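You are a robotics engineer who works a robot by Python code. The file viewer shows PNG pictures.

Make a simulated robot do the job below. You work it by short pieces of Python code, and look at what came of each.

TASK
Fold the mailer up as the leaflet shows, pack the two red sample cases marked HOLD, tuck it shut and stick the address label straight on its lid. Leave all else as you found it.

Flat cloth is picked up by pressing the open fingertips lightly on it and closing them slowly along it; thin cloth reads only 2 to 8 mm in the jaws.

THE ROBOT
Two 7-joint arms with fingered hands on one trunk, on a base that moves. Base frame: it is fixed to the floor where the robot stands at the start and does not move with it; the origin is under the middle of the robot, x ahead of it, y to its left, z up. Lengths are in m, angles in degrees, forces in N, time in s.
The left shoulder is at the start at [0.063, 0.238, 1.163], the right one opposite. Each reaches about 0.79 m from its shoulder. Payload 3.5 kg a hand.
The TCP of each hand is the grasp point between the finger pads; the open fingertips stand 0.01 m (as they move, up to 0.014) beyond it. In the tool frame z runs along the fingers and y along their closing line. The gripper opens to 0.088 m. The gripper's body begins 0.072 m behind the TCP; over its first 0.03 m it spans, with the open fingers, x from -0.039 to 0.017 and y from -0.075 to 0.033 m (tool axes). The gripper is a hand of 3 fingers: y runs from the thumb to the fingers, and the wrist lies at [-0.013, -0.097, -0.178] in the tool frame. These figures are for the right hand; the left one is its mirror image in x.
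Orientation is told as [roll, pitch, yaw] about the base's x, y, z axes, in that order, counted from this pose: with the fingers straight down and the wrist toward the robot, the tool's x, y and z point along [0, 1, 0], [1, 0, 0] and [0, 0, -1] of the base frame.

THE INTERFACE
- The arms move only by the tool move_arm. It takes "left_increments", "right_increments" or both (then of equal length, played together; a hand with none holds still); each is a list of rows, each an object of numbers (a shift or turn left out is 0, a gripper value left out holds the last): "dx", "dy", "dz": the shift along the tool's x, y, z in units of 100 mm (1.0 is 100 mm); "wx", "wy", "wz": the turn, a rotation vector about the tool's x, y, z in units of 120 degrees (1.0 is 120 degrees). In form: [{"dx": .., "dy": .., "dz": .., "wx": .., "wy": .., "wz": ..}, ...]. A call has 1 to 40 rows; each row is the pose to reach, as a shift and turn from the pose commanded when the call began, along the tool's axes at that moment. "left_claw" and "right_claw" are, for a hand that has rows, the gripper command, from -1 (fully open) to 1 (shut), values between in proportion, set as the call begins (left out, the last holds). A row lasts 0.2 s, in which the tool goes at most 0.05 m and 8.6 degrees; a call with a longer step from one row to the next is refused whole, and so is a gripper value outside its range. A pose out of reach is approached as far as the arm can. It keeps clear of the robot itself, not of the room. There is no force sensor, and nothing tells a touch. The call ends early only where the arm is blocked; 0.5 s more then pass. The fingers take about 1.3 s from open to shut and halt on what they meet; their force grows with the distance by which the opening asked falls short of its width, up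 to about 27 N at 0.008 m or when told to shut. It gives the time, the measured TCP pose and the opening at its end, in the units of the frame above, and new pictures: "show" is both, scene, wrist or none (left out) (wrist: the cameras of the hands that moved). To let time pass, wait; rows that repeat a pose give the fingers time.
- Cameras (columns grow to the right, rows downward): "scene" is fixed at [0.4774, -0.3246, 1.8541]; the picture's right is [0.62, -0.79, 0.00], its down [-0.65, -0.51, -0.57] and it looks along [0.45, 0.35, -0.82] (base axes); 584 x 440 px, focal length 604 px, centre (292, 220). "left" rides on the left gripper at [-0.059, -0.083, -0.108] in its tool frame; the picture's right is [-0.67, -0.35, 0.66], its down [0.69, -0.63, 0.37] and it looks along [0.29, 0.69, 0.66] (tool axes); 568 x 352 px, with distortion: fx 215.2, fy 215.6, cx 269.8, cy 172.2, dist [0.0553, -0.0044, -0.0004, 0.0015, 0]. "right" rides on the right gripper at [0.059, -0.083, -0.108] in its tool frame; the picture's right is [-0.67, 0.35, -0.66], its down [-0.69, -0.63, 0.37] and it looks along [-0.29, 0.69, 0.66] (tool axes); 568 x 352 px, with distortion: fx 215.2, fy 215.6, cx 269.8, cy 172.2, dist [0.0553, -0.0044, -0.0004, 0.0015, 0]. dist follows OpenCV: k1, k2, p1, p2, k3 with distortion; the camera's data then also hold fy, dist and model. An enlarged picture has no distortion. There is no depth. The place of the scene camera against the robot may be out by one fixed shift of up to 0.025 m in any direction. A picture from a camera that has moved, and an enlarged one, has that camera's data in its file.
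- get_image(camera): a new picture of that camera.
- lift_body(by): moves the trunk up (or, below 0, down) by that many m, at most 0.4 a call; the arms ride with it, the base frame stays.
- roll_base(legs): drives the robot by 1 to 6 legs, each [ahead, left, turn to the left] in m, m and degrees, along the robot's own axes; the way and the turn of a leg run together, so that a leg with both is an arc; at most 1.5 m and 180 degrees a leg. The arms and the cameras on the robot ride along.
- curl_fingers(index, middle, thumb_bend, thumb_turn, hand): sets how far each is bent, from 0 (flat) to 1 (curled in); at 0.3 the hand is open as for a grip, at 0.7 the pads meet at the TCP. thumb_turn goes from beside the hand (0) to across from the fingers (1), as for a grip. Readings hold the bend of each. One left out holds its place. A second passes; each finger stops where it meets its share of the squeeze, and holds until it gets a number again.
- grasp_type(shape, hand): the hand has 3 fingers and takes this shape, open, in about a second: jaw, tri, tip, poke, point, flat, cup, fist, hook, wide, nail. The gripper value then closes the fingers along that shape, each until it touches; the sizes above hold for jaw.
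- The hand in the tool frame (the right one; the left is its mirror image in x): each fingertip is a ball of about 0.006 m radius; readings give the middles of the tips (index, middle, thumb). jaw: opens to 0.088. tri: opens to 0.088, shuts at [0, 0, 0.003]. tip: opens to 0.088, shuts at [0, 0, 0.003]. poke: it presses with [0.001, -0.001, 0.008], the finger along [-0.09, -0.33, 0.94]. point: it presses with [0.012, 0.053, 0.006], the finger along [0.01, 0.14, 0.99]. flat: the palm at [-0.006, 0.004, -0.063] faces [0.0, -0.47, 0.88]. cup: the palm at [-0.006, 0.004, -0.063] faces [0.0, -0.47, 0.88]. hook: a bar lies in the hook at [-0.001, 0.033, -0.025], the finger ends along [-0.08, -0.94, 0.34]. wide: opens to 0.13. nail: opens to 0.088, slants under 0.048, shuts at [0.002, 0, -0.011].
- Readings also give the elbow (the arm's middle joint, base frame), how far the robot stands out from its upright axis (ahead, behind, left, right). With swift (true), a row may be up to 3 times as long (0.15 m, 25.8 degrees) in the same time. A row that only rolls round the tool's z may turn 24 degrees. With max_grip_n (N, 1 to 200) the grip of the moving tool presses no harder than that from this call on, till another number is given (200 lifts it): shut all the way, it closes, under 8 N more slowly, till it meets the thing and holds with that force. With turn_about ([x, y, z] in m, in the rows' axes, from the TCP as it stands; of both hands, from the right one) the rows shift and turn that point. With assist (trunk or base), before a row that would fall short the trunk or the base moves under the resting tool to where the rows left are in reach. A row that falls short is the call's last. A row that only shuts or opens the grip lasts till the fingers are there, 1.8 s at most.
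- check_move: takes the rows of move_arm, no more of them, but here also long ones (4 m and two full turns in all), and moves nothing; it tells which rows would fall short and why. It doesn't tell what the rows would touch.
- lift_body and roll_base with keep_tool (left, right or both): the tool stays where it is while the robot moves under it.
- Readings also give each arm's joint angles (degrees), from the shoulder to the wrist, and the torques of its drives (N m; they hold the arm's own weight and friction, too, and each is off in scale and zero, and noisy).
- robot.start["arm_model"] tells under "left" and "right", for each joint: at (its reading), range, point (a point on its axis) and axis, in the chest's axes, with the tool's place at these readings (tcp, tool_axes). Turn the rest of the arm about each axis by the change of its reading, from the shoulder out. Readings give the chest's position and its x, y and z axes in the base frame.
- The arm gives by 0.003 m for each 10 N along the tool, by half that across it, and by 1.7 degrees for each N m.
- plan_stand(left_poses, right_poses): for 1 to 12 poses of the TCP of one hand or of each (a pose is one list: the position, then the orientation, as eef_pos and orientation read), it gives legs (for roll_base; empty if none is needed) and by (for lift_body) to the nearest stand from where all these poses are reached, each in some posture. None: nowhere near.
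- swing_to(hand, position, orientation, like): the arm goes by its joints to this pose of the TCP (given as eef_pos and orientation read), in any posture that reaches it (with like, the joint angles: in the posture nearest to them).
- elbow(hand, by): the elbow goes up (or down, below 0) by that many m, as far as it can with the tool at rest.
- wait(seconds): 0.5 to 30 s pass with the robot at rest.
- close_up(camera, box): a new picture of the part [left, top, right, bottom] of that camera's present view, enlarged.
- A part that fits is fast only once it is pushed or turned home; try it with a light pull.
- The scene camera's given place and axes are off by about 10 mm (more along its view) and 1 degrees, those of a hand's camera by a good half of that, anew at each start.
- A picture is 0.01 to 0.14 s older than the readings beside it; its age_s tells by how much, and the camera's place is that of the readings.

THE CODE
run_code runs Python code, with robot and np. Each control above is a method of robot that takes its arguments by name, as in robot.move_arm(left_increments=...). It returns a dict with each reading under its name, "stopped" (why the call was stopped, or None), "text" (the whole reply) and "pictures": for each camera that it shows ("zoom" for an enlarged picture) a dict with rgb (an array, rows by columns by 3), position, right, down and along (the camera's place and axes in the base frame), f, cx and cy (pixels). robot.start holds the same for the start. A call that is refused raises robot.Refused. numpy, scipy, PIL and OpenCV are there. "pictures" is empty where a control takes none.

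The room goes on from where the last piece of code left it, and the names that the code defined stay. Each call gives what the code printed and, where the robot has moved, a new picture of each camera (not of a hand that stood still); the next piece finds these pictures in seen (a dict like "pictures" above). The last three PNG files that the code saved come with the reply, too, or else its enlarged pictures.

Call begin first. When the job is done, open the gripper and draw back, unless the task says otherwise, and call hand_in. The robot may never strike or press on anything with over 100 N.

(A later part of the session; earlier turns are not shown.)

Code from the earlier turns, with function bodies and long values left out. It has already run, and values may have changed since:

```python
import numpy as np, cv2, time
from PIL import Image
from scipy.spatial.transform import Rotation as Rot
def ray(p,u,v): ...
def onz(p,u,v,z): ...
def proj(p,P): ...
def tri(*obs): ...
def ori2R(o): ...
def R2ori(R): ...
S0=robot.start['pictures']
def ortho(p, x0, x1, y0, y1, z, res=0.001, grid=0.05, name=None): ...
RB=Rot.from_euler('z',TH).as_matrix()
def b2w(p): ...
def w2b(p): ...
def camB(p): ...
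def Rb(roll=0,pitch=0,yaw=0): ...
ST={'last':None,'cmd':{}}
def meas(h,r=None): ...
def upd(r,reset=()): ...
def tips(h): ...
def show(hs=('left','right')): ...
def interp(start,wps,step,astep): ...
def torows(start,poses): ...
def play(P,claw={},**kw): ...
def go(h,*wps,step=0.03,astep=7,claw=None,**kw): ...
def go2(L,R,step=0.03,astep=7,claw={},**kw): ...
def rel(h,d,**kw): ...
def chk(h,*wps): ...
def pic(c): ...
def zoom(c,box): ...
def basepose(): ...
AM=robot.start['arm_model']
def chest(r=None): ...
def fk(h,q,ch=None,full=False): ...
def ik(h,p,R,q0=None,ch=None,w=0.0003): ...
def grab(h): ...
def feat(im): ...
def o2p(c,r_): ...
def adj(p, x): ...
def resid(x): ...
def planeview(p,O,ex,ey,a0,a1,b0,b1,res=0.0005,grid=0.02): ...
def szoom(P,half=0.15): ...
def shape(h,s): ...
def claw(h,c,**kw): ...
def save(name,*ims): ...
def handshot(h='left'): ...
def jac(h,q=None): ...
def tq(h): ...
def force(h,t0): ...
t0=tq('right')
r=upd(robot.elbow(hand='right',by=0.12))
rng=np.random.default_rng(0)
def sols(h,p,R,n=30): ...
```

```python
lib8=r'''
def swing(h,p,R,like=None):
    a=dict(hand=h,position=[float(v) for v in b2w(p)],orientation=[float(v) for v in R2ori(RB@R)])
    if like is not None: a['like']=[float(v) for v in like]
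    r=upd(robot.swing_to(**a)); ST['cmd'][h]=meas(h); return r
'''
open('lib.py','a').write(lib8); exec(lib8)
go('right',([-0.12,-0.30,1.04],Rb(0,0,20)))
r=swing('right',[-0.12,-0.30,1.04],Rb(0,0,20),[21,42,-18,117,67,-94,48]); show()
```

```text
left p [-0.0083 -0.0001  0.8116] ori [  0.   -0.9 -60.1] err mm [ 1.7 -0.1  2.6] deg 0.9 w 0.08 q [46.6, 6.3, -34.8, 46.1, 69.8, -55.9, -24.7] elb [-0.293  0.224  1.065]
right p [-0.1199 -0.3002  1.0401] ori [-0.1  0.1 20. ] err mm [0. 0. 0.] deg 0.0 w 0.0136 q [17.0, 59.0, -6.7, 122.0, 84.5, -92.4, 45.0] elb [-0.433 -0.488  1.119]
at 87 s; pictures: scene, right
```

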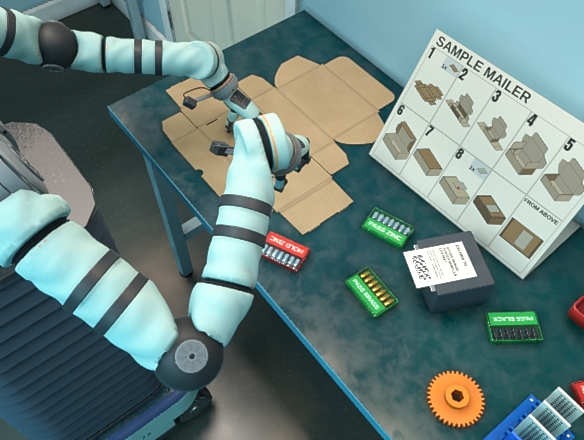

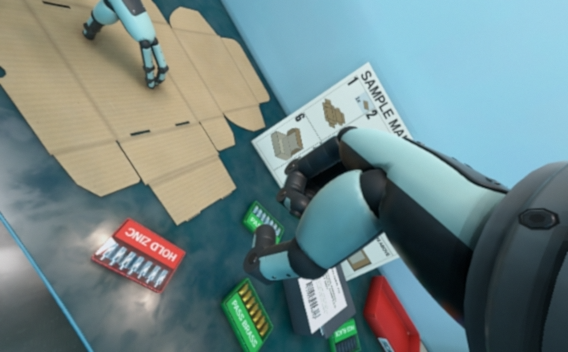

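```python
go('right',([-0.148,-0.09,0.86],Rb(0,0,0)))
go('right',([-0.148,-0.09,0.810],None),step=0.015); rel('right',[0,0,0]); show(); t0=tq('right'); print(tips('right'))
for z in np.arange(0.806,0.790,-0.002):
    go('right',([-0.148,-0.09,z],None))
    print('%.3f'%z,meas('right')[0],tips('right')[2],force('right',t0).round(1),ST['last']['right_bend'])
    if force('right',t0)[2]>4 and meas('right')[0][2]-z>0.001: break
z=zoom('right',[200,170,330,290])
```

```text
left p [-0.0081  0.0002  0.8113] ori [ -0.   -1.1 -60.2] err mm [1.9 0.2 2.3] deg 1.1 w 0.0798 q [46.7, 6.3, -34.8, 46.0, 69.7, -55.9, -24.6] elb [-0.293  0.224  1.065]
right p [-0.1468 -0.09    0.8106] ori [0. 0. 0.] err mm [1.2 0.  0.6] deg 0.0 w 0.0136 q [15.6, 20.8, -45.5, 102.4, 19.9, -86.8, 80.0] elb [-0.434 -0.32   0.987]
[[-0.1587 -0.0867  0.8487]
 [-0.151  -0.0969  0.8513]
 [-0.1697 -0.0886  0.8217]]
0.806 [-0.1473 -0.0902  0.805 ] [-0.1702 -0.0888  0.8161] [-0.2 -1.1  0.6] [0.93, 0.93, 0.46, 1.0]
0.804 [-0.1484 -0.0901  0.804 ] [-0.1713 -0.0887  0.8151] [-0.6 -1.   0.6] [0.93, 0.93, 0.46, 1.0]
0.802 [-0.1482 -0.0896  0.8026] [-0.1711 -0.0882  0.8137] [-0.2 -1.3  0.8] [0.93, 0.93, 0.46, 1.0]
0.800 [-0.1482 -0.089   0.7996] [-0.1711 -0.0876  0.8107] [-0.8 -0.5  0.9] [0.93, 0.93, 0.46, 1.0]
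0.798 [-0.1478 -0.0899  0.7984] [-0.1707 -0.0886  0.8095] [-0.4 -0.2  0.6] [0.93, 0.93, 0.46, 1.0]
0.796 [-0.1474 -0.0898  0.7965] [-0.1703 -0.0884  0.8076] [-0.4 -1.2  0.7] [0.93, 0.93, 0.46, 1.0]
0.794 [-0.1485 -0.0888  0.794 ] [-0.172  -0.0881  0.806 ] [-5.1 -2.6  7.7] [0.93, 0.93, 0.46, 1.0]
0.792 [-0.1483 -0.0896  0.7938] [-0.17   -0.0891  0.8055] [-4.2 -2.2  7.6] [0.93, 0.93, 0.46, 1.0]
at 99 s; pictures: scene, right, 112_zoom.png
```

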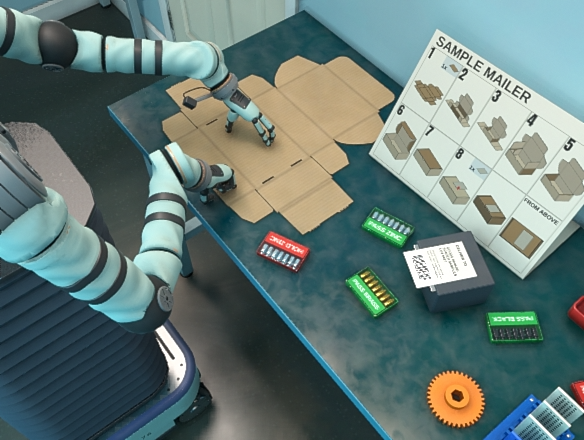

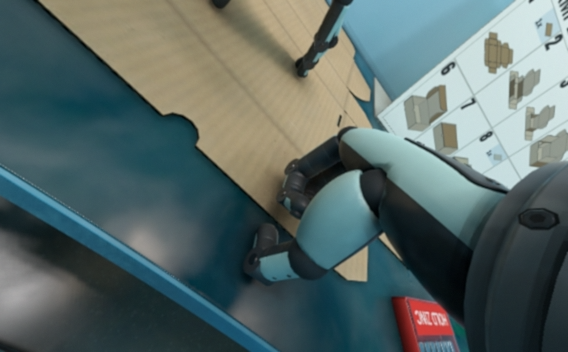

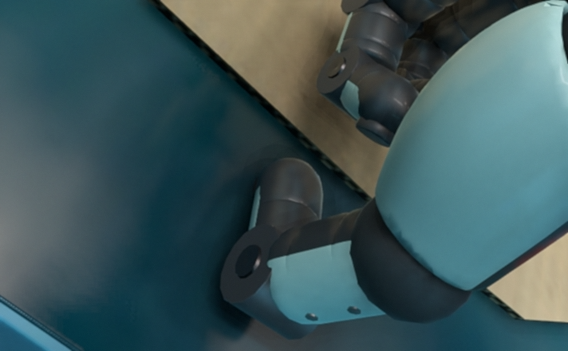

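```python
go('right',([-0.148,-0.09,0.7938],None))
ims=[]
for x in (-0.144,-0.140,-0.137,-0.134):
    go('right',([x,-0.09,0.7938],None),step=0.002)
    print('%.3f'%x,meas('right')[0],tips('right')[2],force('right',t0).round(1),ST['last']['right_bend'])
    ims.append(zoom('right',[200,170,330,290])['rgb'])
Image.fromarray(np.vstack([np.hstack(ims[:2]),np.hstack(ims[2:])])).save('a.png')
```

```text
-0.144 [-0.1427 -0.0906  0.7936] [-0.1658 -0.0901  0.8055] [-4.7 -2.7  5.8] [0.93, 0.93, 0.46, 1.0]
-0.140 [-0.14   -0.0901  0.7966] [-0.163  -0.0885  0.8079] [-3.7 -1.9  4.2] [0.93, 0.93, 0.46, 1.0]
-0.137 [-0.1378 -0.0901  0.7957] [-0.1618 -0.089   0.8076] [-5.9 -2.6  7.1] [0.93, 0.93, 0.46, 1.0]
-0.134 [-0.1343 -0.0901  0.7946] [-0.1575 -0.0886  0.8055] [-8.1 -0.6  5.9] [0.93, 0.93, 0.45, 1.0]
at 106 s; pictures: scene, right, a.png
```

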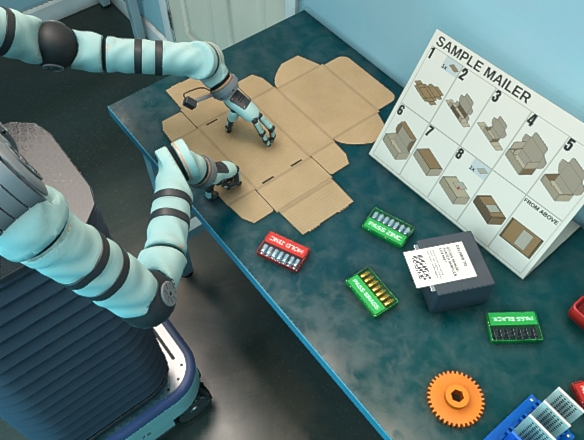

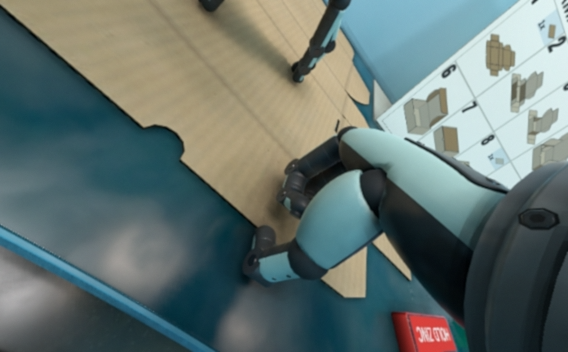

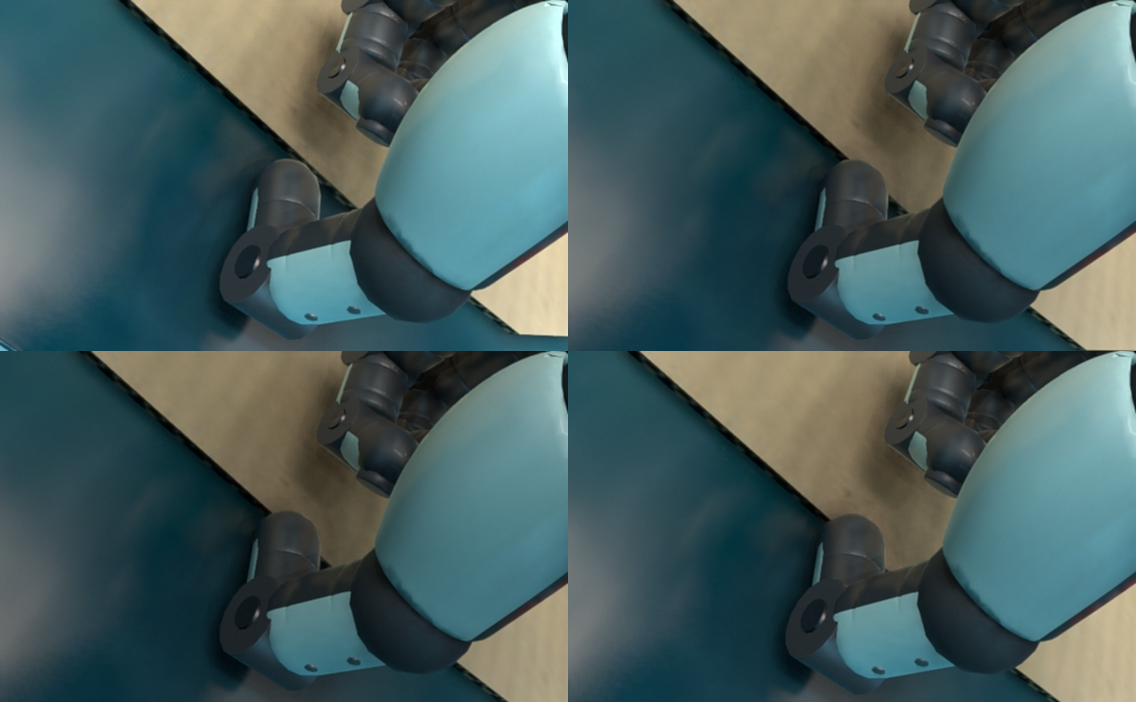

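```python
ims=[]
for x,zz in ((-0.134,0.797),(-0.134,0.800),(-0.133,0.804),(-0.132,0.810)):
    go('right',([x,-0.09,zz],None),step=0.002)
    print('%.3f'%x,meas('right')[0],tips('right')[2],force('right',t0).round(1),ST['last']['right_bend'])
    ims.append(zoom('right',[170,140,360,290])['rgb'])
Image.fromarray(np.vstack([np.hstack(ims[:2]),np.hstack(ims[2:])])).save('a.png')
```

```text
-0.134 [-0.1355 -0.0904  0.7963] [-0.1594 -0.089   0.8079] [-7.8 -2.1  3.4] [0.93, 0.93, 0.45, 1.0]
-0.134 [-0.1346 -0.0898  0.7986] [-0.1577 -0.0886  0.8097] [-6.  -2.5  2.4] [0.93, 0.93, 0.45, 1.0]
-0.133 [-0.1338 -0.0893  0.8034] [-0.1573 -0.0892  0.8133] [-7.9 -2.   1.4] [0.93, 0.93, 0.44, 1.0]
-0.132 [-0.1307 -0.0899  0.81  ] [-0.1527 -0.0892  0.821 ] [-1.1 -1.3  0.8] [0.93, 0.93, 0.47, 1.0]
at 112 s; pictures: scene, right, a.png
```

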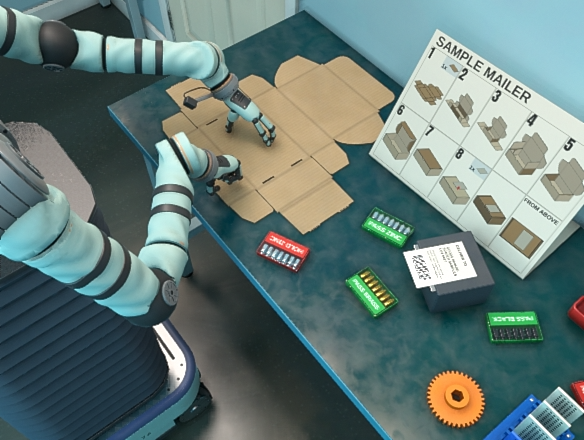

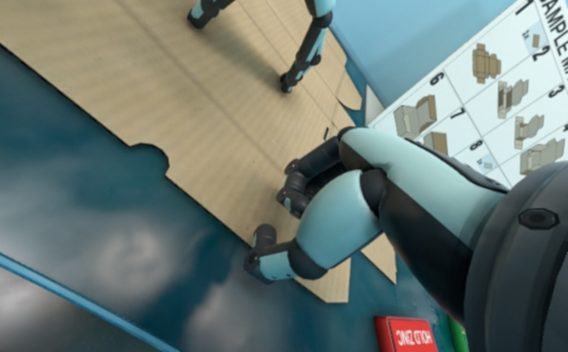

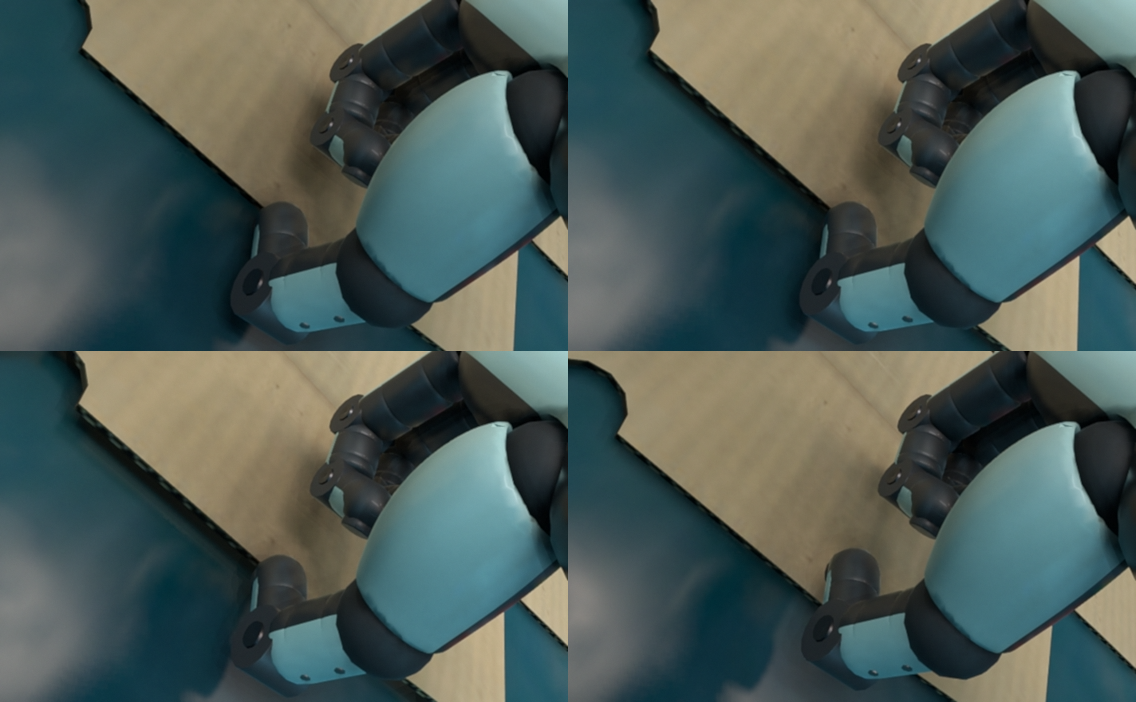

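```python
go('right',([-0.14,-0.09,0.88],None))
shape('right','jaw')
go('right',([-0.10,-0.33,0.95],Rb(0,0,10)))
pr=pic('right'); u,v=proj(pr,[-0.14,-0.29,0.81])[0]; print(u,v)
zr=zoom('right',[u-90,v-56,u+90,v+56])
zs=zoom('scene',[234,215,334,290])
zs0=adj(camB(S0['scene']),CP['scene'])
save('a.png',ortho(zr,-0.21,-0.07,-0.37,-0.22,0.818,res=0.0003,grid=0.02),ortho(zs0,-0.21,-0.07,-0.37,-0.22,0.818,res=0.0003,grid=0.02))
```

```text
126.35620128440524 242.7385512312498
at 119 s; pictures: scene, right, a.png
```

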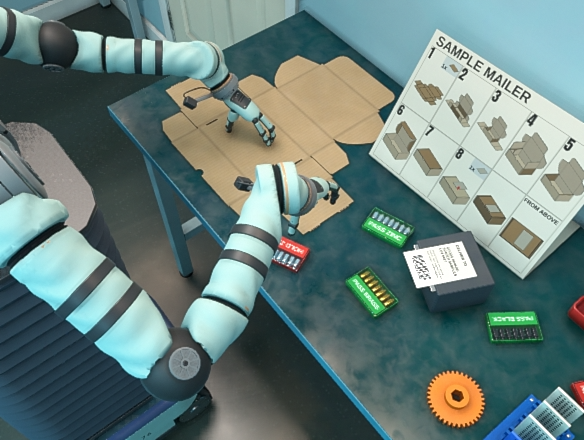

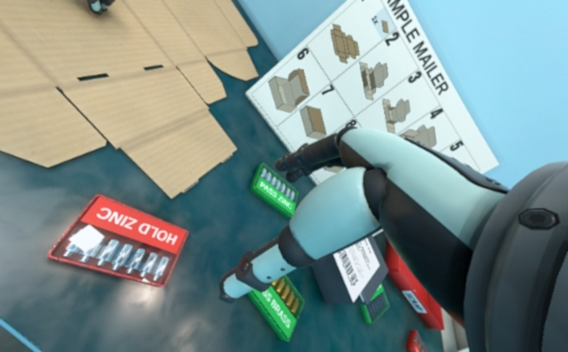

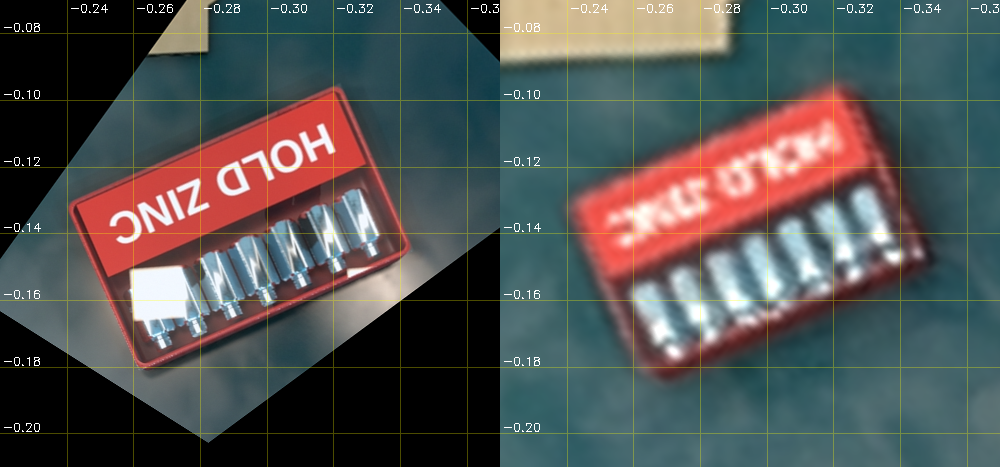

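```python
go('right',([-0.1385,-0.292,0.87],Rb(0,0,24)),claw=-0.68)
print(ST['last']['right_grip_width'])
go('right',([-0.1385,-0.292,0.8125],None),step=0.015); show(['right']); print(tips('right'))
claw('right',1,max_grip_n=12); print(ST['last']['right_grip_width'],tips('right'))
rel('right',[0,0,0.04],step=0.015); print(ST['last']['right_grip_width'])
```

```text
0.0739
right p [-0.1383 -0.2919  0.8107] ori [ 0.1 -0.2 23.7] err mm [ 0.2  0.1 -1.8] deg 0.4 w 0.074 q [5.2, 46.1, -24.5, 100.0, 55.3, -53.1, 16.9] elb [-0.484 -0.448  1.047]
[[-0.1019 -0.2708  0.8066]
 [-0.0949 -0.283   0.8077]
 [-0.178  -0.3092  0.8086]]
0.0523 [[-0.1131 -0.273   0.8081]
 [-0.1068 -0.2852  0.8092]
 [-0.1686 -0.3025  0.8083]]
0.0521
at 127 s; pictures: scene, right
```

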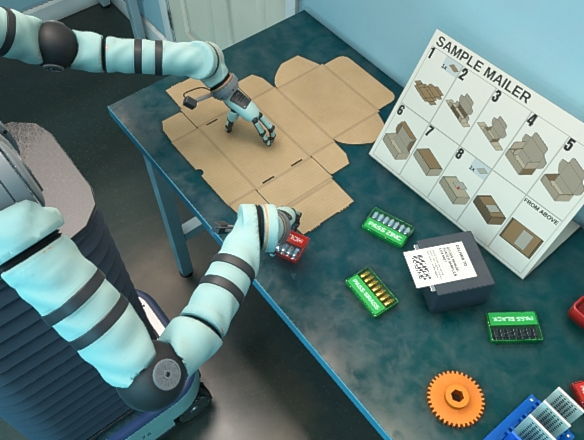

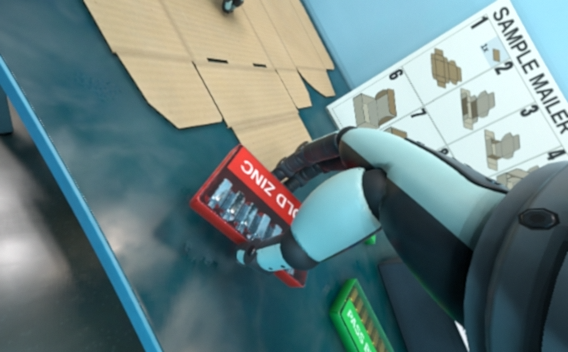

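```python
go('right',([-0.155,-0.55,0.86],Rb(0,0,0)))
go('right',([-0.155,-0.55,0.8115],None),step=0.012); show(['right'])
claw('right',-0.68)
rel('right',[0,0,0.10],step=0.02)
go('right',([-0.05,-0.25,0.95],Rb(0,0,20)))
```

```text
right p [-0.1552 -0.5487  0.8107] ori [ 0.2 -0.3  0. ] err mm [-0.2  1.3 -0.8] deg 0.4 w 0.0518 q [-0.8, 58.2, -9.9, 73.5, 82.3, -39.3, -6.4] elb [-0.509 -0.491  1.1  ]
at 138 s; pictures: scene, right
```

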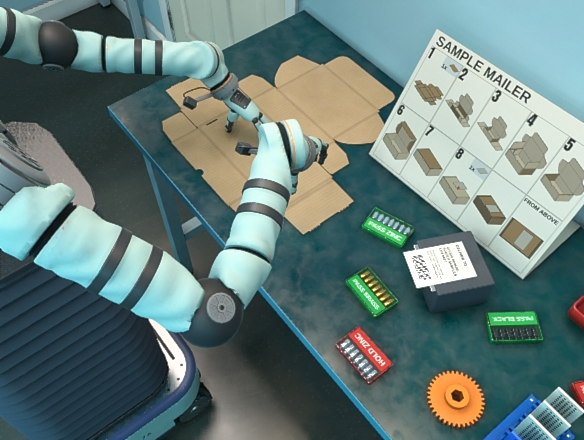

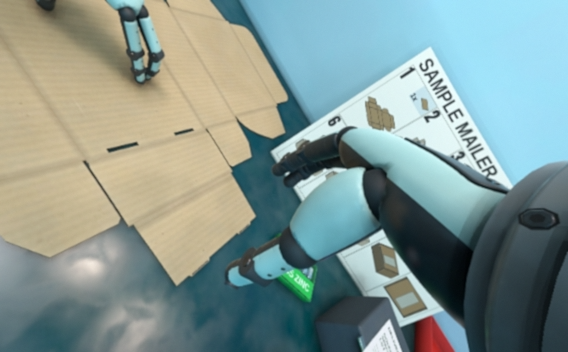

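```python
lib9=r'''
ZT=0.802; TK=0.003
def mir(poly): return [(x,-y) for x,y in poly]
def mirx(poly): return [(-x,y) for x,y in poly]
A_=0.0735; B_=0.0742
earF=[(-0.0765,0.112),(-0.0765,0.179),(-0.080,0.183),(-0.129,0.183),(-0.142,0.158),(-0.1455,0.112)]
outer=[(-0.076,0.115),(-0.076,0.188),(0.076,0.188),(0.076,0.115)]
spine=[(-0.072,0.188),(-0.072,0.196),(0.072,0.196),(0.072,0.188)]
inner=[(-0.0715,0.196),(-0.0685,0.267),(0.0685,0.267),(0.0715,0.196)]
dust=[(0.149,0.104),(0.151,0.118),(0.158,0.131),(0.171,0.143),(0.211,0.169),(0.263,0.169),(0.285,0.104)]
# name: parent, hinge point, hinge axis (fold up = positive), polygon
PAN={'base':(None,None,None,[(-A_,-0.115),(-A_,0.115),(B_,0.115),(B_,-0.115)]),
'F':('base',(-A_,0),(0,1,0),[(-A_,-0.112),(-0.147,-0.112),(-0.147,-0.011),(-0.139,-0.008),(-0.136,0),(-0.139,0.008),(-0.147,0.011),(-0.147,0.112),(-A_,0.112)]),
'B':('base',(B_,0),(0,-1,0),[(B_,-0.112),(0.147,-0.112),(0.147,0.112),(B_,0.112)]),
'lid':('B',(0.147,0),(0,-1,0),[(0.147,-0.104),(0.291,-0.104),(0.291,0.104),(0.147,0.104)]),
'tuck':('lid',(0.291,0),(0,-1,0),[(0.291,-0.1005),(0.338,-0.1005),(0.353,-0.094),(0.359,-0.08),(0.359,0.08),(0.353,0.094),(0.338,0.1005),(0.291,0.1005)])}
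for nm,sg in(('L',1),('R',-1)):
    m=(lambda q:q) if sg>0 else mir
    PAN['eF'+nm]=('F',(0,0.112*sg),(sg,0,0),m(earF))
    PAN['eB'+nm]=('B',(0,0.112*sg),(sg,0,0),m(mirx(earF)))
    PAN['o'+nm]=('base',(0,0.115*sg),(sg,0,0),m(outer))
    PAN['s'+nm]=('o'+nm,(0,0.188*sg),(sg,0,0),m(spine))
    PAN['i'+nm]=('s'+nm,(0,0.196*sg),(sg,0,0),m(inner))
    PAN['d'+nm]=('lid',(0,0.104*sg),(sg,0,0),m(dust))
SLOTS=[[(sx*0.024,sy*0.1096),(sx*0.054,sy*0.1096)] for sx in(1,-1) for sy in(1,-1)]
BX=globals().get('BX',dict(x=-0.010,y=-0.0137,yaw=0.0,z=ZT,pitch=0.0,roll=0.0))
def ptf(name,bx=None):
    bx=bx or BX
    par,hp,ax,_=PAN[name]
    if par is None:
        return Rot.from_euler('xyz',[bx.get('roll',0),bx.get('pitch',0),bx['yaw']],degrees=True).as_matrix(),np.array([bx['x'],bx['y'],bx['z']])
    R,t=ptf(par,bx); h=np.array([hp[0],hp[1],-TK/2]); Ri=Rot.from_rotvec(np.array(ax)*np.radians(bx.get(name,0))).as_matrix()
    return R@Ri,t+R@(h-Ri@h)
def ppt(name,x,y,z=0,bx=None,**kw):
    b=dict(bx or BX); b.update(kw); R,t=ptf(name,b); return t+R@np.array([x,y,z])
def ppoly(name,bx=None,z=0):
    R,t=ptf(name,bx); return np.array([[x,y,z] for x,y in PAN[name][3]])@R.T+t
def overlay(p,bx=None,scale=2,names=None,extra=()):
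    im=cv2.resize(np.ascontiguousarray(p['rgb']),None,fx=scale,fy=scale,interpolation=cv2.INTER_CUBIC)
    def line(a,b,col):
        P=a+(b-a)*np.linspace(0,1,12)[:,None]
        d=(P-p['position'])@p['along']; ok=d>0.02
        ok&=np.linalg.norm(P-p['position'],axis=1)<2.3*d
        if ok.sum()<2: return
        uv=(proj(p,P[ok])+0.5)*scale-0.5
        cv2.polylines(im,[np.round(uv*8).astype(np.int32)],False,col,1,cv2.LINE_AA,3)
    for n in names or PAN:
        Q=ppoly(n,bx)
        for i in range(len(Q)): line(Q[i],Q[(i+1)%len(Q)],(255,0,255))
    for s_ in SLOTS: line(ppt('base',*s_[0],bx=bx),ppt('base',*s_[1],bx=bx),(0,255,0))
    for e in extra:
        uv=(proj(p,e)[0]+0.5)*scale-0.5; cv2.circle(im,(int(uv[0]),int(uv[1])),4,(255,255,0),1)
    return im
'''
open('lib.py','a').write(lib9); exec(lib9)
go2([([-0.01,0.0,0.811],None),([-0.09,0.01,0.811],None)],[([-0.13,-0.36,1.0],Rb(0,0,30))],step=0.012)
show()
zs=zoom('scene',[110,40,400,260])
save('a.png',ortho(zs,-0.3,0.38,-0.31,0.32,0.802,res=0.0008,grid=0.05))
```

```text
left p [-0.0903  0.0108  0.8127] ori [  0.1  -0.4 -60.1] err mm [-0.3  0.8  1.7] deg 0.4 w 0.0804 q [31.3, 14.3, -38.9, 77.0, 60.4, -64.5, -5.4] elb [-0.352  0.282  1.011]
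right p [-0.1308 -0.3589  0.9987] ori [ 0.  0. 30.] err mm [-0.8  1.1 -1.3] deg 0.0 w 0.0752 q [8.3, 73.8, -10.7, 113.1, 92.7, -64.6, 14.5] elb [-0.478 -0.523  1.177]
at 144 s; pictures: scene, right, left, a.png
```

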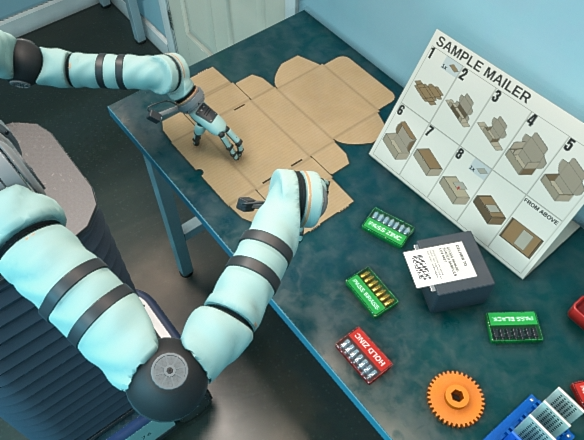

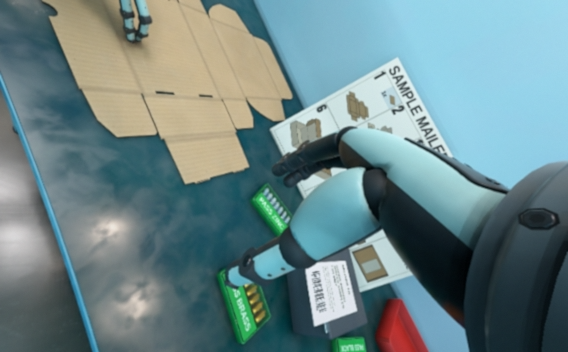

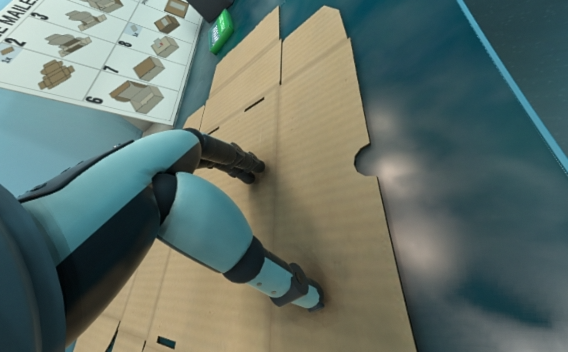

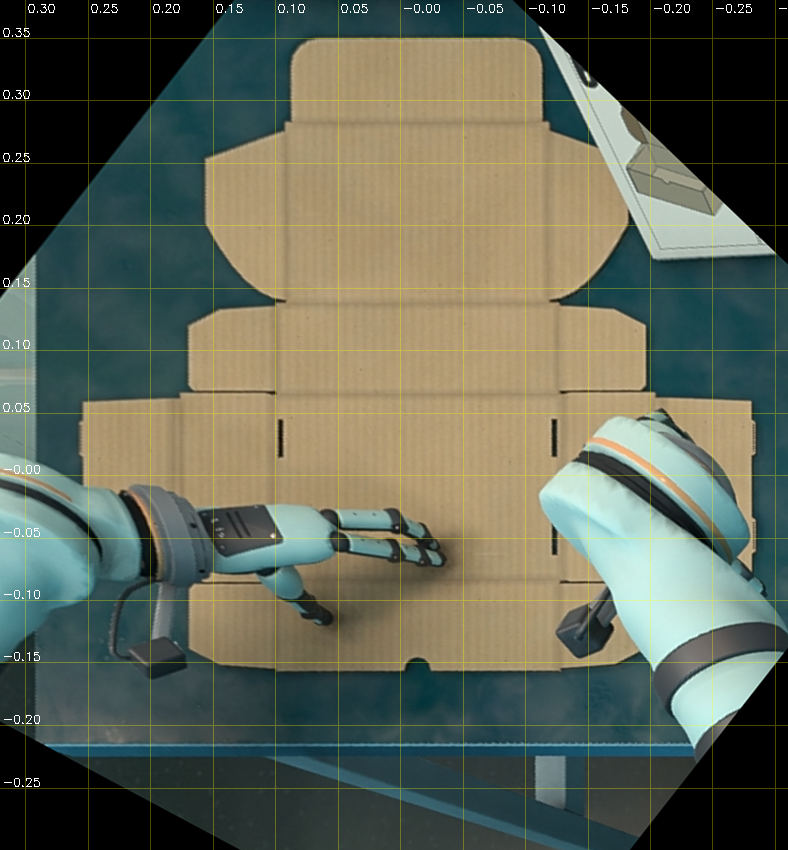

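```python
lib10=r'''
def tipl(h,i=0): return np.array(ST['last'][h+'_fingertips'])[i]
def tcp_for(h,P,R,i=0,off=None):
    o=tipl(h,i) if off is None else np.asarray(off); return np.asarray(P,float)-R@o
def touch(h,d=(0,0,-1),stepm=0.0015,fmax=4,maxd=0.02,v=False):
    d=np.array(d,float); rel(h,[0,0,0]); t0=tq(h); tp0=np.array(ST['last'][h+'_fingertips'])
    for i in range(int(maxd/stepm)):
        rel(h,d*stepm); F=force(h,t0); df=np.abs(np.array(ST['last'][h+'_fingertips'])-tp0).max()
        if v: print(ST['cmd'][h][0],meas(h)[0],tips(h)[:,2],F.round(1),round(df,4))
        if -F@d>fmax: return F
    print('no touch'); return F
'''
open('lib.py','a').write(lib10); exec(lib10)
rel('left',[0,0,0.05])
shape('left','flat'); print(ST['last']['left_fingertips'])
R=Rb(0,0,-30)
o=np.array(ST['last']['left_fingertips'])[1]
go('left',(tcp_for('left',[-0.03,-0.0137,0.84],R,1),R))
go('left',(tcp_for('left',[-0.03,-0.0137,0.813],R,1),R),step=0.012)
touch('left',v=True,fmax=4,maxd=0.014)
```

```text
[[-0.0089, 0.0767, -0.0161], [0.0094, 0.085, -0.012], [-0.0397, 0.0427, -0.037]]
[-0.112   0.0216  0.7957] [-0.1104  0.0208  0.795 ] [0.8158 0.8108 0.8345] [-3.1  2.4  3.3] 0.0
[-0.112   0.0216  0.7942] [-0.1111  0.0211  0.7925] [0.8133 0.8083 0.832 ] [ 1.8 -0.7 -0.8] 0.0
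[-0.112   0.0216  0.7927] [-0.1118  0.0213  0.7926] [0.8134 0.81   0.8321] [-0.9  0.9  1.6] 0.0017
[-0.112   0.0216  0.7912] [-0.112   0.0206  0.7902] [0.8112 0.8082 0.8298] [0.8 0.3 1.5] 0.0021
[-0.112   0.0216  0.7897] [-0.1112  0.0205  0.7885] [0.8097 0.8069 0.8282] [-0.5  2.2  4.5] 0.0021
at 153 s; pictures: scene, left
```

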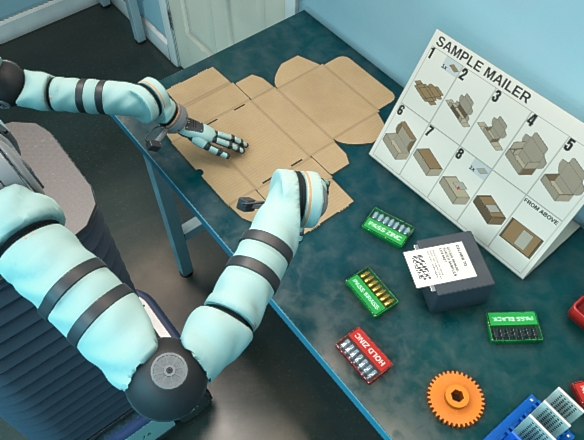

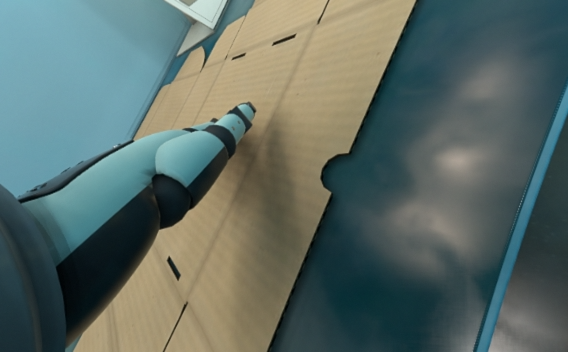

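```python
rel('left',[0,0,-0.001])
rel('left',[-0.05,0.0,0],step=0.008)
show(['left']); print(tips('left'))
zs=zoom('scene',[110,40,400,260])
save('a.png',ortho(zs,-0.3,0.38,-0.31,0.32,0.802,res=0.0008,grid=0.05))
```

```text
left p [-0.1611  0.0214  0.7894] ori [ -0.2  -0.6 -30. ] err mm [ 1.  -0.3  0.7] deg 0.6 w 0.0002 q [14.0, 13.6, -43.5, 95.1, 23.9, -68.0, 39.6] elb [-0.44   0.289  0.977]
[[-0.0952 -0.0269  0.8111]
 [-0.079  -0.0157  0.8075]
 [-0.1372 -0.0323  0.8294]]
at 156 s; pictures: scene, left, a.png
```

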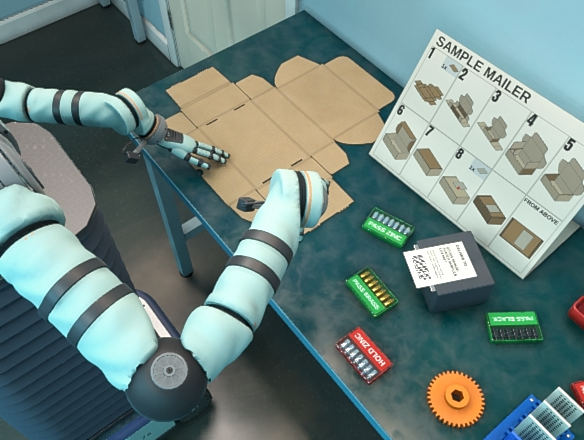

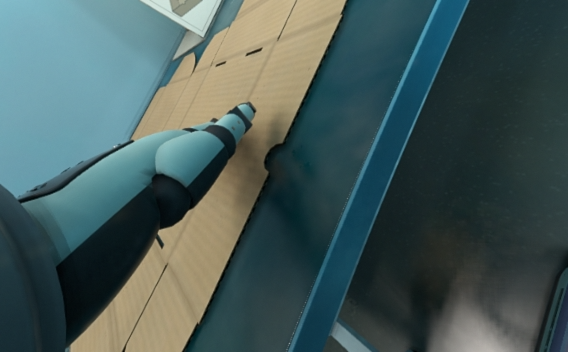

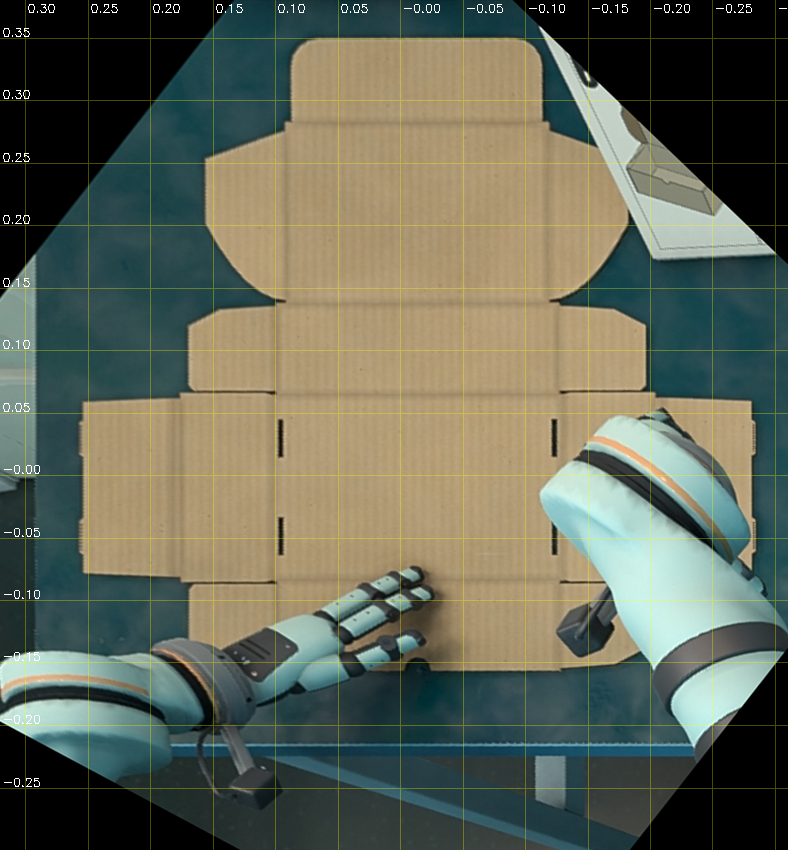

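```python
rel('left',[0,0,0.06])
shape('left','point'); shape('right','point')
print(ST['last']['left_fingertips'],ST['last']['right_fingertips'])
R=Rb(0,5,0)
PL=np.array([0.075,0.215,0.815]); PR=np.array([0.075,-0.2425,0.815])
up=np.array([0,0,0.05])
go2([(tcp_for('left',PL+up,R),R)],[(tcp_for('right',PR+up,R),R)])
go2([(tcp_for('left',PL,R),R)],[(tcp_for('right',PR,R),R)],step=0.012)
show()
touch('left',v=True,fmax=3,maxd=0.015); touch('right',v=True,fmax=3,maxd=0.015)
print(tips('left')[0],tips('right')[0])
```

```text
[[-0.0108, 0.053, 0.0002], [0.0086, -0.0058, -0.0485], [-0.015, 0.0262, -0.0233]] [[0.0117, 0.0554, -0.0018], [-0.0083, -0.0063, -0.0433], [0.0163, 0.0283, -0.0227]]
left p [0.0227 0.224  0.8178] ori [ 0.1  4.9 -0.2] err mm [ 0.5 -1.8 -2. ] deg 0.3 w 0.0002 q [33.4, 19.0, -19.0, 65.3, 36.1, -69.5, 39.7] elb [-0.338  0.311  1.032]
right p [ 0.0223 -0.2545  0.8182] ori [ 0.1  4.9 -0.1] err mm [ 0.4  0.8 -0. ] deg 0.2 w 0.0805 q [37.0, 31.8, -35.6, 65.1, 47.3, -61.8, 46.0] elb [-0.327 -0.36   1.066]
[0.0222 0.2258 0.8183] [0.0229 0.2247 0.8166] [0.8119 0.8654 0.8376] [ 4.4  0.5 -3.3] 0.0
[0.0222 0.2258 0.8168] [0.0223 0.224  0.815 ] [0.8103 0.8638 0.836 ] [ 1.9  0.6 -1.3] 0.0
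[0.0222 0.2258 0.8153] [0.0226 0.2248 0.8122] [0.8075 0.861  0.8332] [ 0.6 -0.3 -1.3] 0.0
[0.0222 0.2258 0.8138] [0.0227 0.2245 0.8119] [0.8072 0.8607 0.8329] [ 1.1  0.3 -1.4] 0.0
[0.0222 0.2258 0.8123] [0.0234 0.2244 0.8106] [0.8059 0.8594 0.8316] [ 0.1  0.1 -0.7] 0.0
[0.0222 0.2258 0.8108] [0.0231 0.2241 0.8087] [0.804  0.8575 0.8297] [ 6.1  0.6 -2.9] 0.0
[0.0222 0.2258 0.8093] [0.0233 0.2243 0.8083] [0.803  0.8571 0.8294] [ 4.  -0.   0.6] 0.0009
[0.0222 0.2258 0.8078] [0.0236 0.2248 0.8078] [0.8028 0.8566 0.829 ] [ 5.1 -0.9  2. ] 0.0009
[0.0222 0.2258 0.8063] [0.0229 0.2235 0.8076] [0.8034 0.8564 0.829 ] [-0.1  0.7  8.1] 0.0007
[ 0.0219 -0.2553  0.8167] [ 0.0225 -0.2555  0.8165] [0.8135 0.8645 0.8371] [-1.  -0.4  1.1] 0.0
[ 0.0219 -0.2553  0.8152] [ 0.0228 -0.2539  0.8155] [0.8125 0.8635 0.8361] [-2.3 -0.6  2.1] 0.0
[ 0.0219 -0.2553  0.8137] [ 0.0213 -0.2551  0.8126] [0.8096 0.8606 0.8332] [ 2.   0.5 -1.6] 0.0
[ 0.0219 -0.2553  0.8122] [ 0.0227 -0.2546  0.8125] [0.8095 0.8605 0.8331] [-3.4 -0.9  2.4] 0.0
[ 0.0219 -0.2553  0.8107] [ 0.0225 -0.2547  0.8107] [0.8077 0.8587 0.8313] [-3.4 -0.7  2.8] 0.0
[ 0.0219 -0.2553  0.8092] [ 0.022  -0.2539  0.8082] [0.8033 0.8562 0.8287] [-3.1 -0.4  2.7] 0.0018
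[ 0.0219 -0.2553  0.8077] [ 0.0231 -0.255   0.8087] [0.8047 0.8567 0.8294] [-1.4 -0.3  3.8] 0.0012
[0.0764 0.2117 0.805 ] [ 0.0757 -0.2431  0.8047]
at 174 s; pictures: scene, right, left
```

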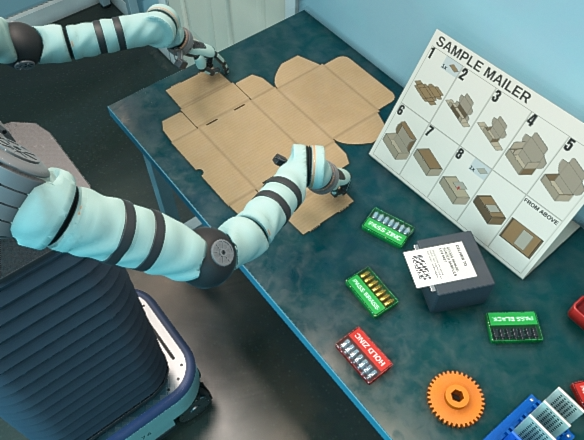

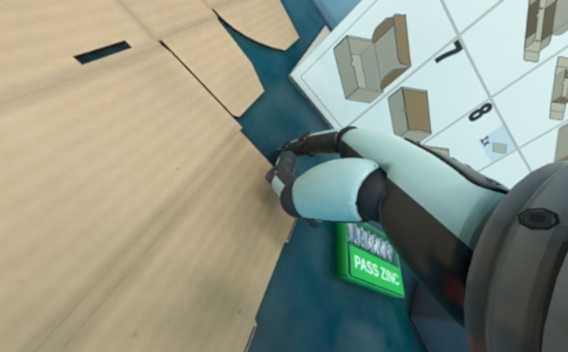

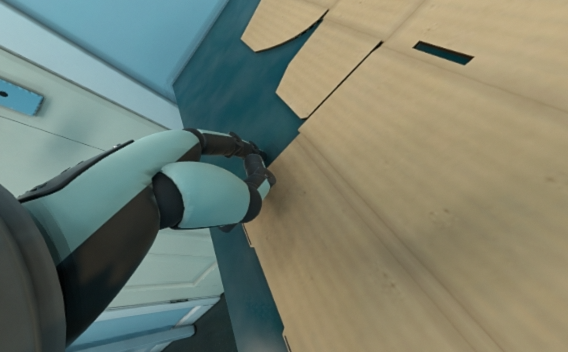

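```python
lib11=r'''
def rel2(dl,dr,**kw):
    return go2([(ST['cmd']['left'][0]+np.array(dl),None)],[(ST['cmd']['right'][0]+np.array(dr),None)],**kw)
'''
open('lib.py','a').write(lib11); exec(lib11)
rel2([0,0,0.002],[0,0,0.001])
rel2([-0.09,0,0],[-0.09,0,0],step=0.008)
show(); print(tips('left')[0],tips('right')[0])
zs=zoom('scene',[110,40,400,260])
save('a.png',ortho(zs,-0.3,0.38,-0.31,0.32,0.802,res=0.0008,grid=0.05))
```

```text
left p [-0.0671  0.2241  0.8093] ori [-0.1  4.3 -0.1] err mm [ 0.7 -1.7  1. ] deg 0.7 w 0.0804 q [16.7, 21.8, -19.8, 88.9, 33.7, -76.4, 46.9] elb [-0.421  0.338  1.001]
right p [-0.0674 -0.2541  0.8092] ori [ 0.   4.7 -0. ] err mm [0.7 1.2 0.5] deg 0.3 w 0.0803 q [21.5, 37.5, -33.8, 89.2, 41.5, -69.0, 57.1] elb [-0.402 -0.401  1.039]
[-0.0159  0.2117  0.8053] [-0.0157 -0.2416  0.8053]
at 178 s; pictures: scene, right, left, a.png
```

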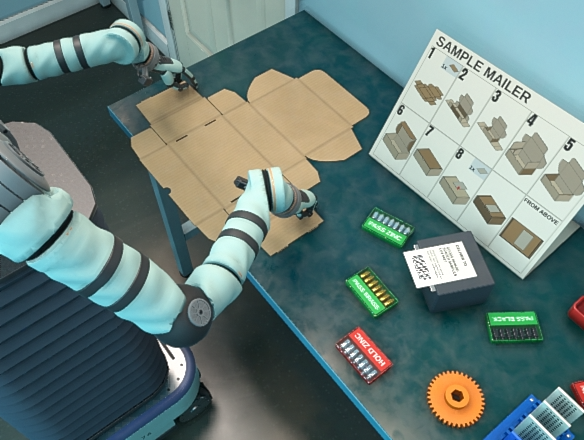

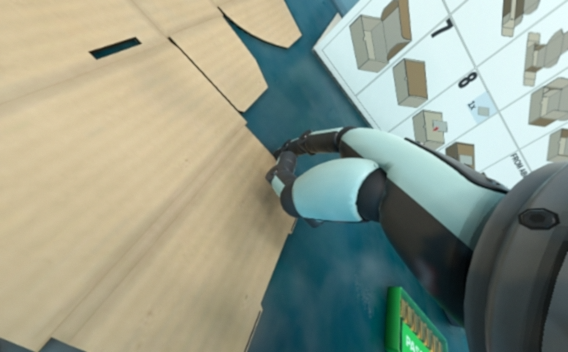

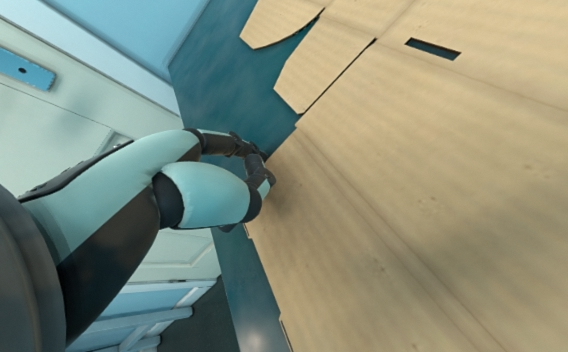

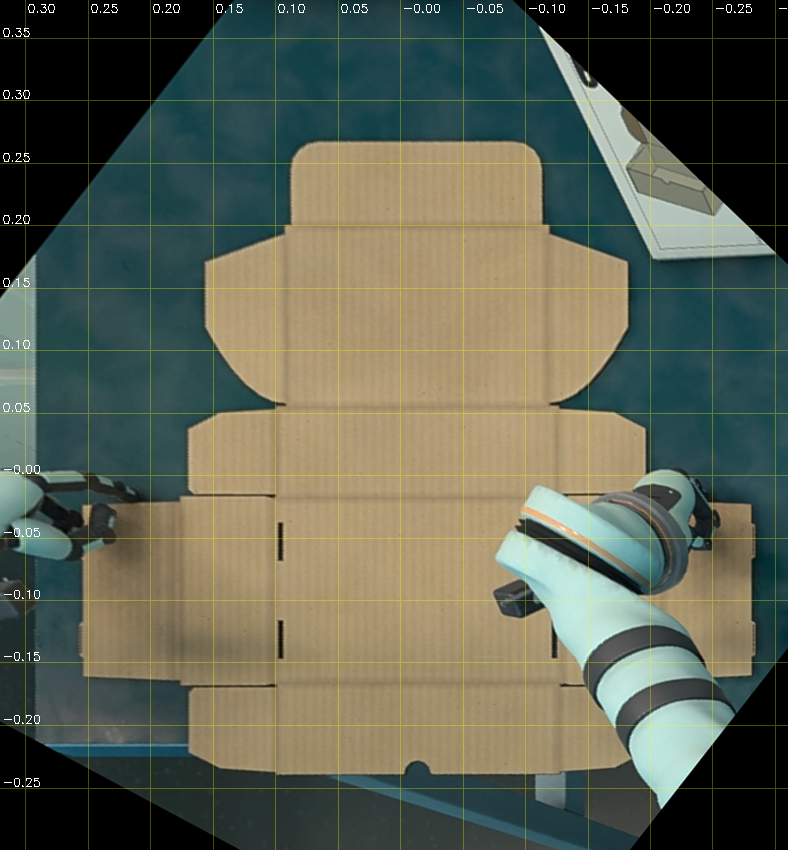

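```python
cl,cr=ST['cmd']['left'],ST['cmd']['right']
rel2([0.008,0,0.02],[0.008,0,0.02])
r=upd(robot.roll_base(legs=[[-0.11,0,0]],keep_tool='both'),('left','right')); print(basepose(),chest()[0]); show()
d=np.array([0.008,0,0])
go2([(cl[0]+d+[0,0,0.01],cl[1])],[(cr[0]+d+[0,0,0.01],cr[1])])
go2([(cl[0]+d,cl[1])],[(cr[0]+d,cr[1])],step=0.005); show(); print(tips('left')[0],tips('right')[0])
rel2([-0.088,0,0],[-0.088,0,0],step=0.008)
show(); print(tips('left')[0],tips('right')[0])
zs=zoom('scene',[90,40,380,280])
save('a.png',ortho(zs,-0.34,0.25,-0.31,0.32,0.802,res=0.0008,grid=0.05))
```

```text
[-0.6609  0.0033  0.1   ] [-0.6762  0.0024  1.2648]
left p [-0.0601  0.223   0.8259] ori [ 0.   5.1 -0.2] err mm [0. 0. 0.] deg 0.0 w 0.0 q [39.4, 18.4, -19.2, 56.6, 37.2, -66.4, 36.9] elb [-0.423  0.301  1.052]
right p [-0.0609 -0.256   0.8282] ori [ 0.1  5.  -0.1] err mm [0. 0. 0.] deg 0.0 w 0.0 q [42.0, 29.1, -34.2, 56.8, 48.9, -60.5, 41.1] elb [-0.419 -0.343  1.078]
left p [-0.0607  0.2268  0.8083] ori [-0.   4.9 -0.2] err mm [-0.9  1.  -0. ] deg 0.2 w 0.0 q [39.9, 17.9, -20.0, 52.2, 36.2, -61.7, 34.9] elb [-0.419  0.298  1.054]
right p [-0.0617 -0.2543  0.8083] ori [ 0.1  4.9 -0.2] err mm [-1.6  1.  -0.4] deg 0.3 w 0.0 q [42.1, 27.4, -34.9, 52.9, 47.4, -56.6, 39.3] elb [-0.418 -0.332  1.075]
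[-0.0072  0.2144  0.8035] [-0.0089 -0.2429  0.8046]
left p [-0.1495  0.2269  0.8105] ori [ 0.   4.3 -0.1] err mm [-1.7  1.1  2.2] deg 0.7 w 0.0 q [21.6, 20.6, -18.5, 82.0, 34.2, -74.4, 43.9] elb [-0.506  0.33   1.005]
right p [-0.1503 -0.2541  0.8115] ori [ 0.1  4.4 -0.1] err mm [-2.2  1.2  2.8] deg 0.6 w 0.0 q [25.6, 34.9, -32.7, 82.4, 42.6, -67.5, 53.1] elb [-0.495 -0.385  1.042]
[-0.0953  0.2154  0.8067] [-0.0987 -0.2432  0.808 ]
at 186 s; pictures: scene, right, left, a.png
```

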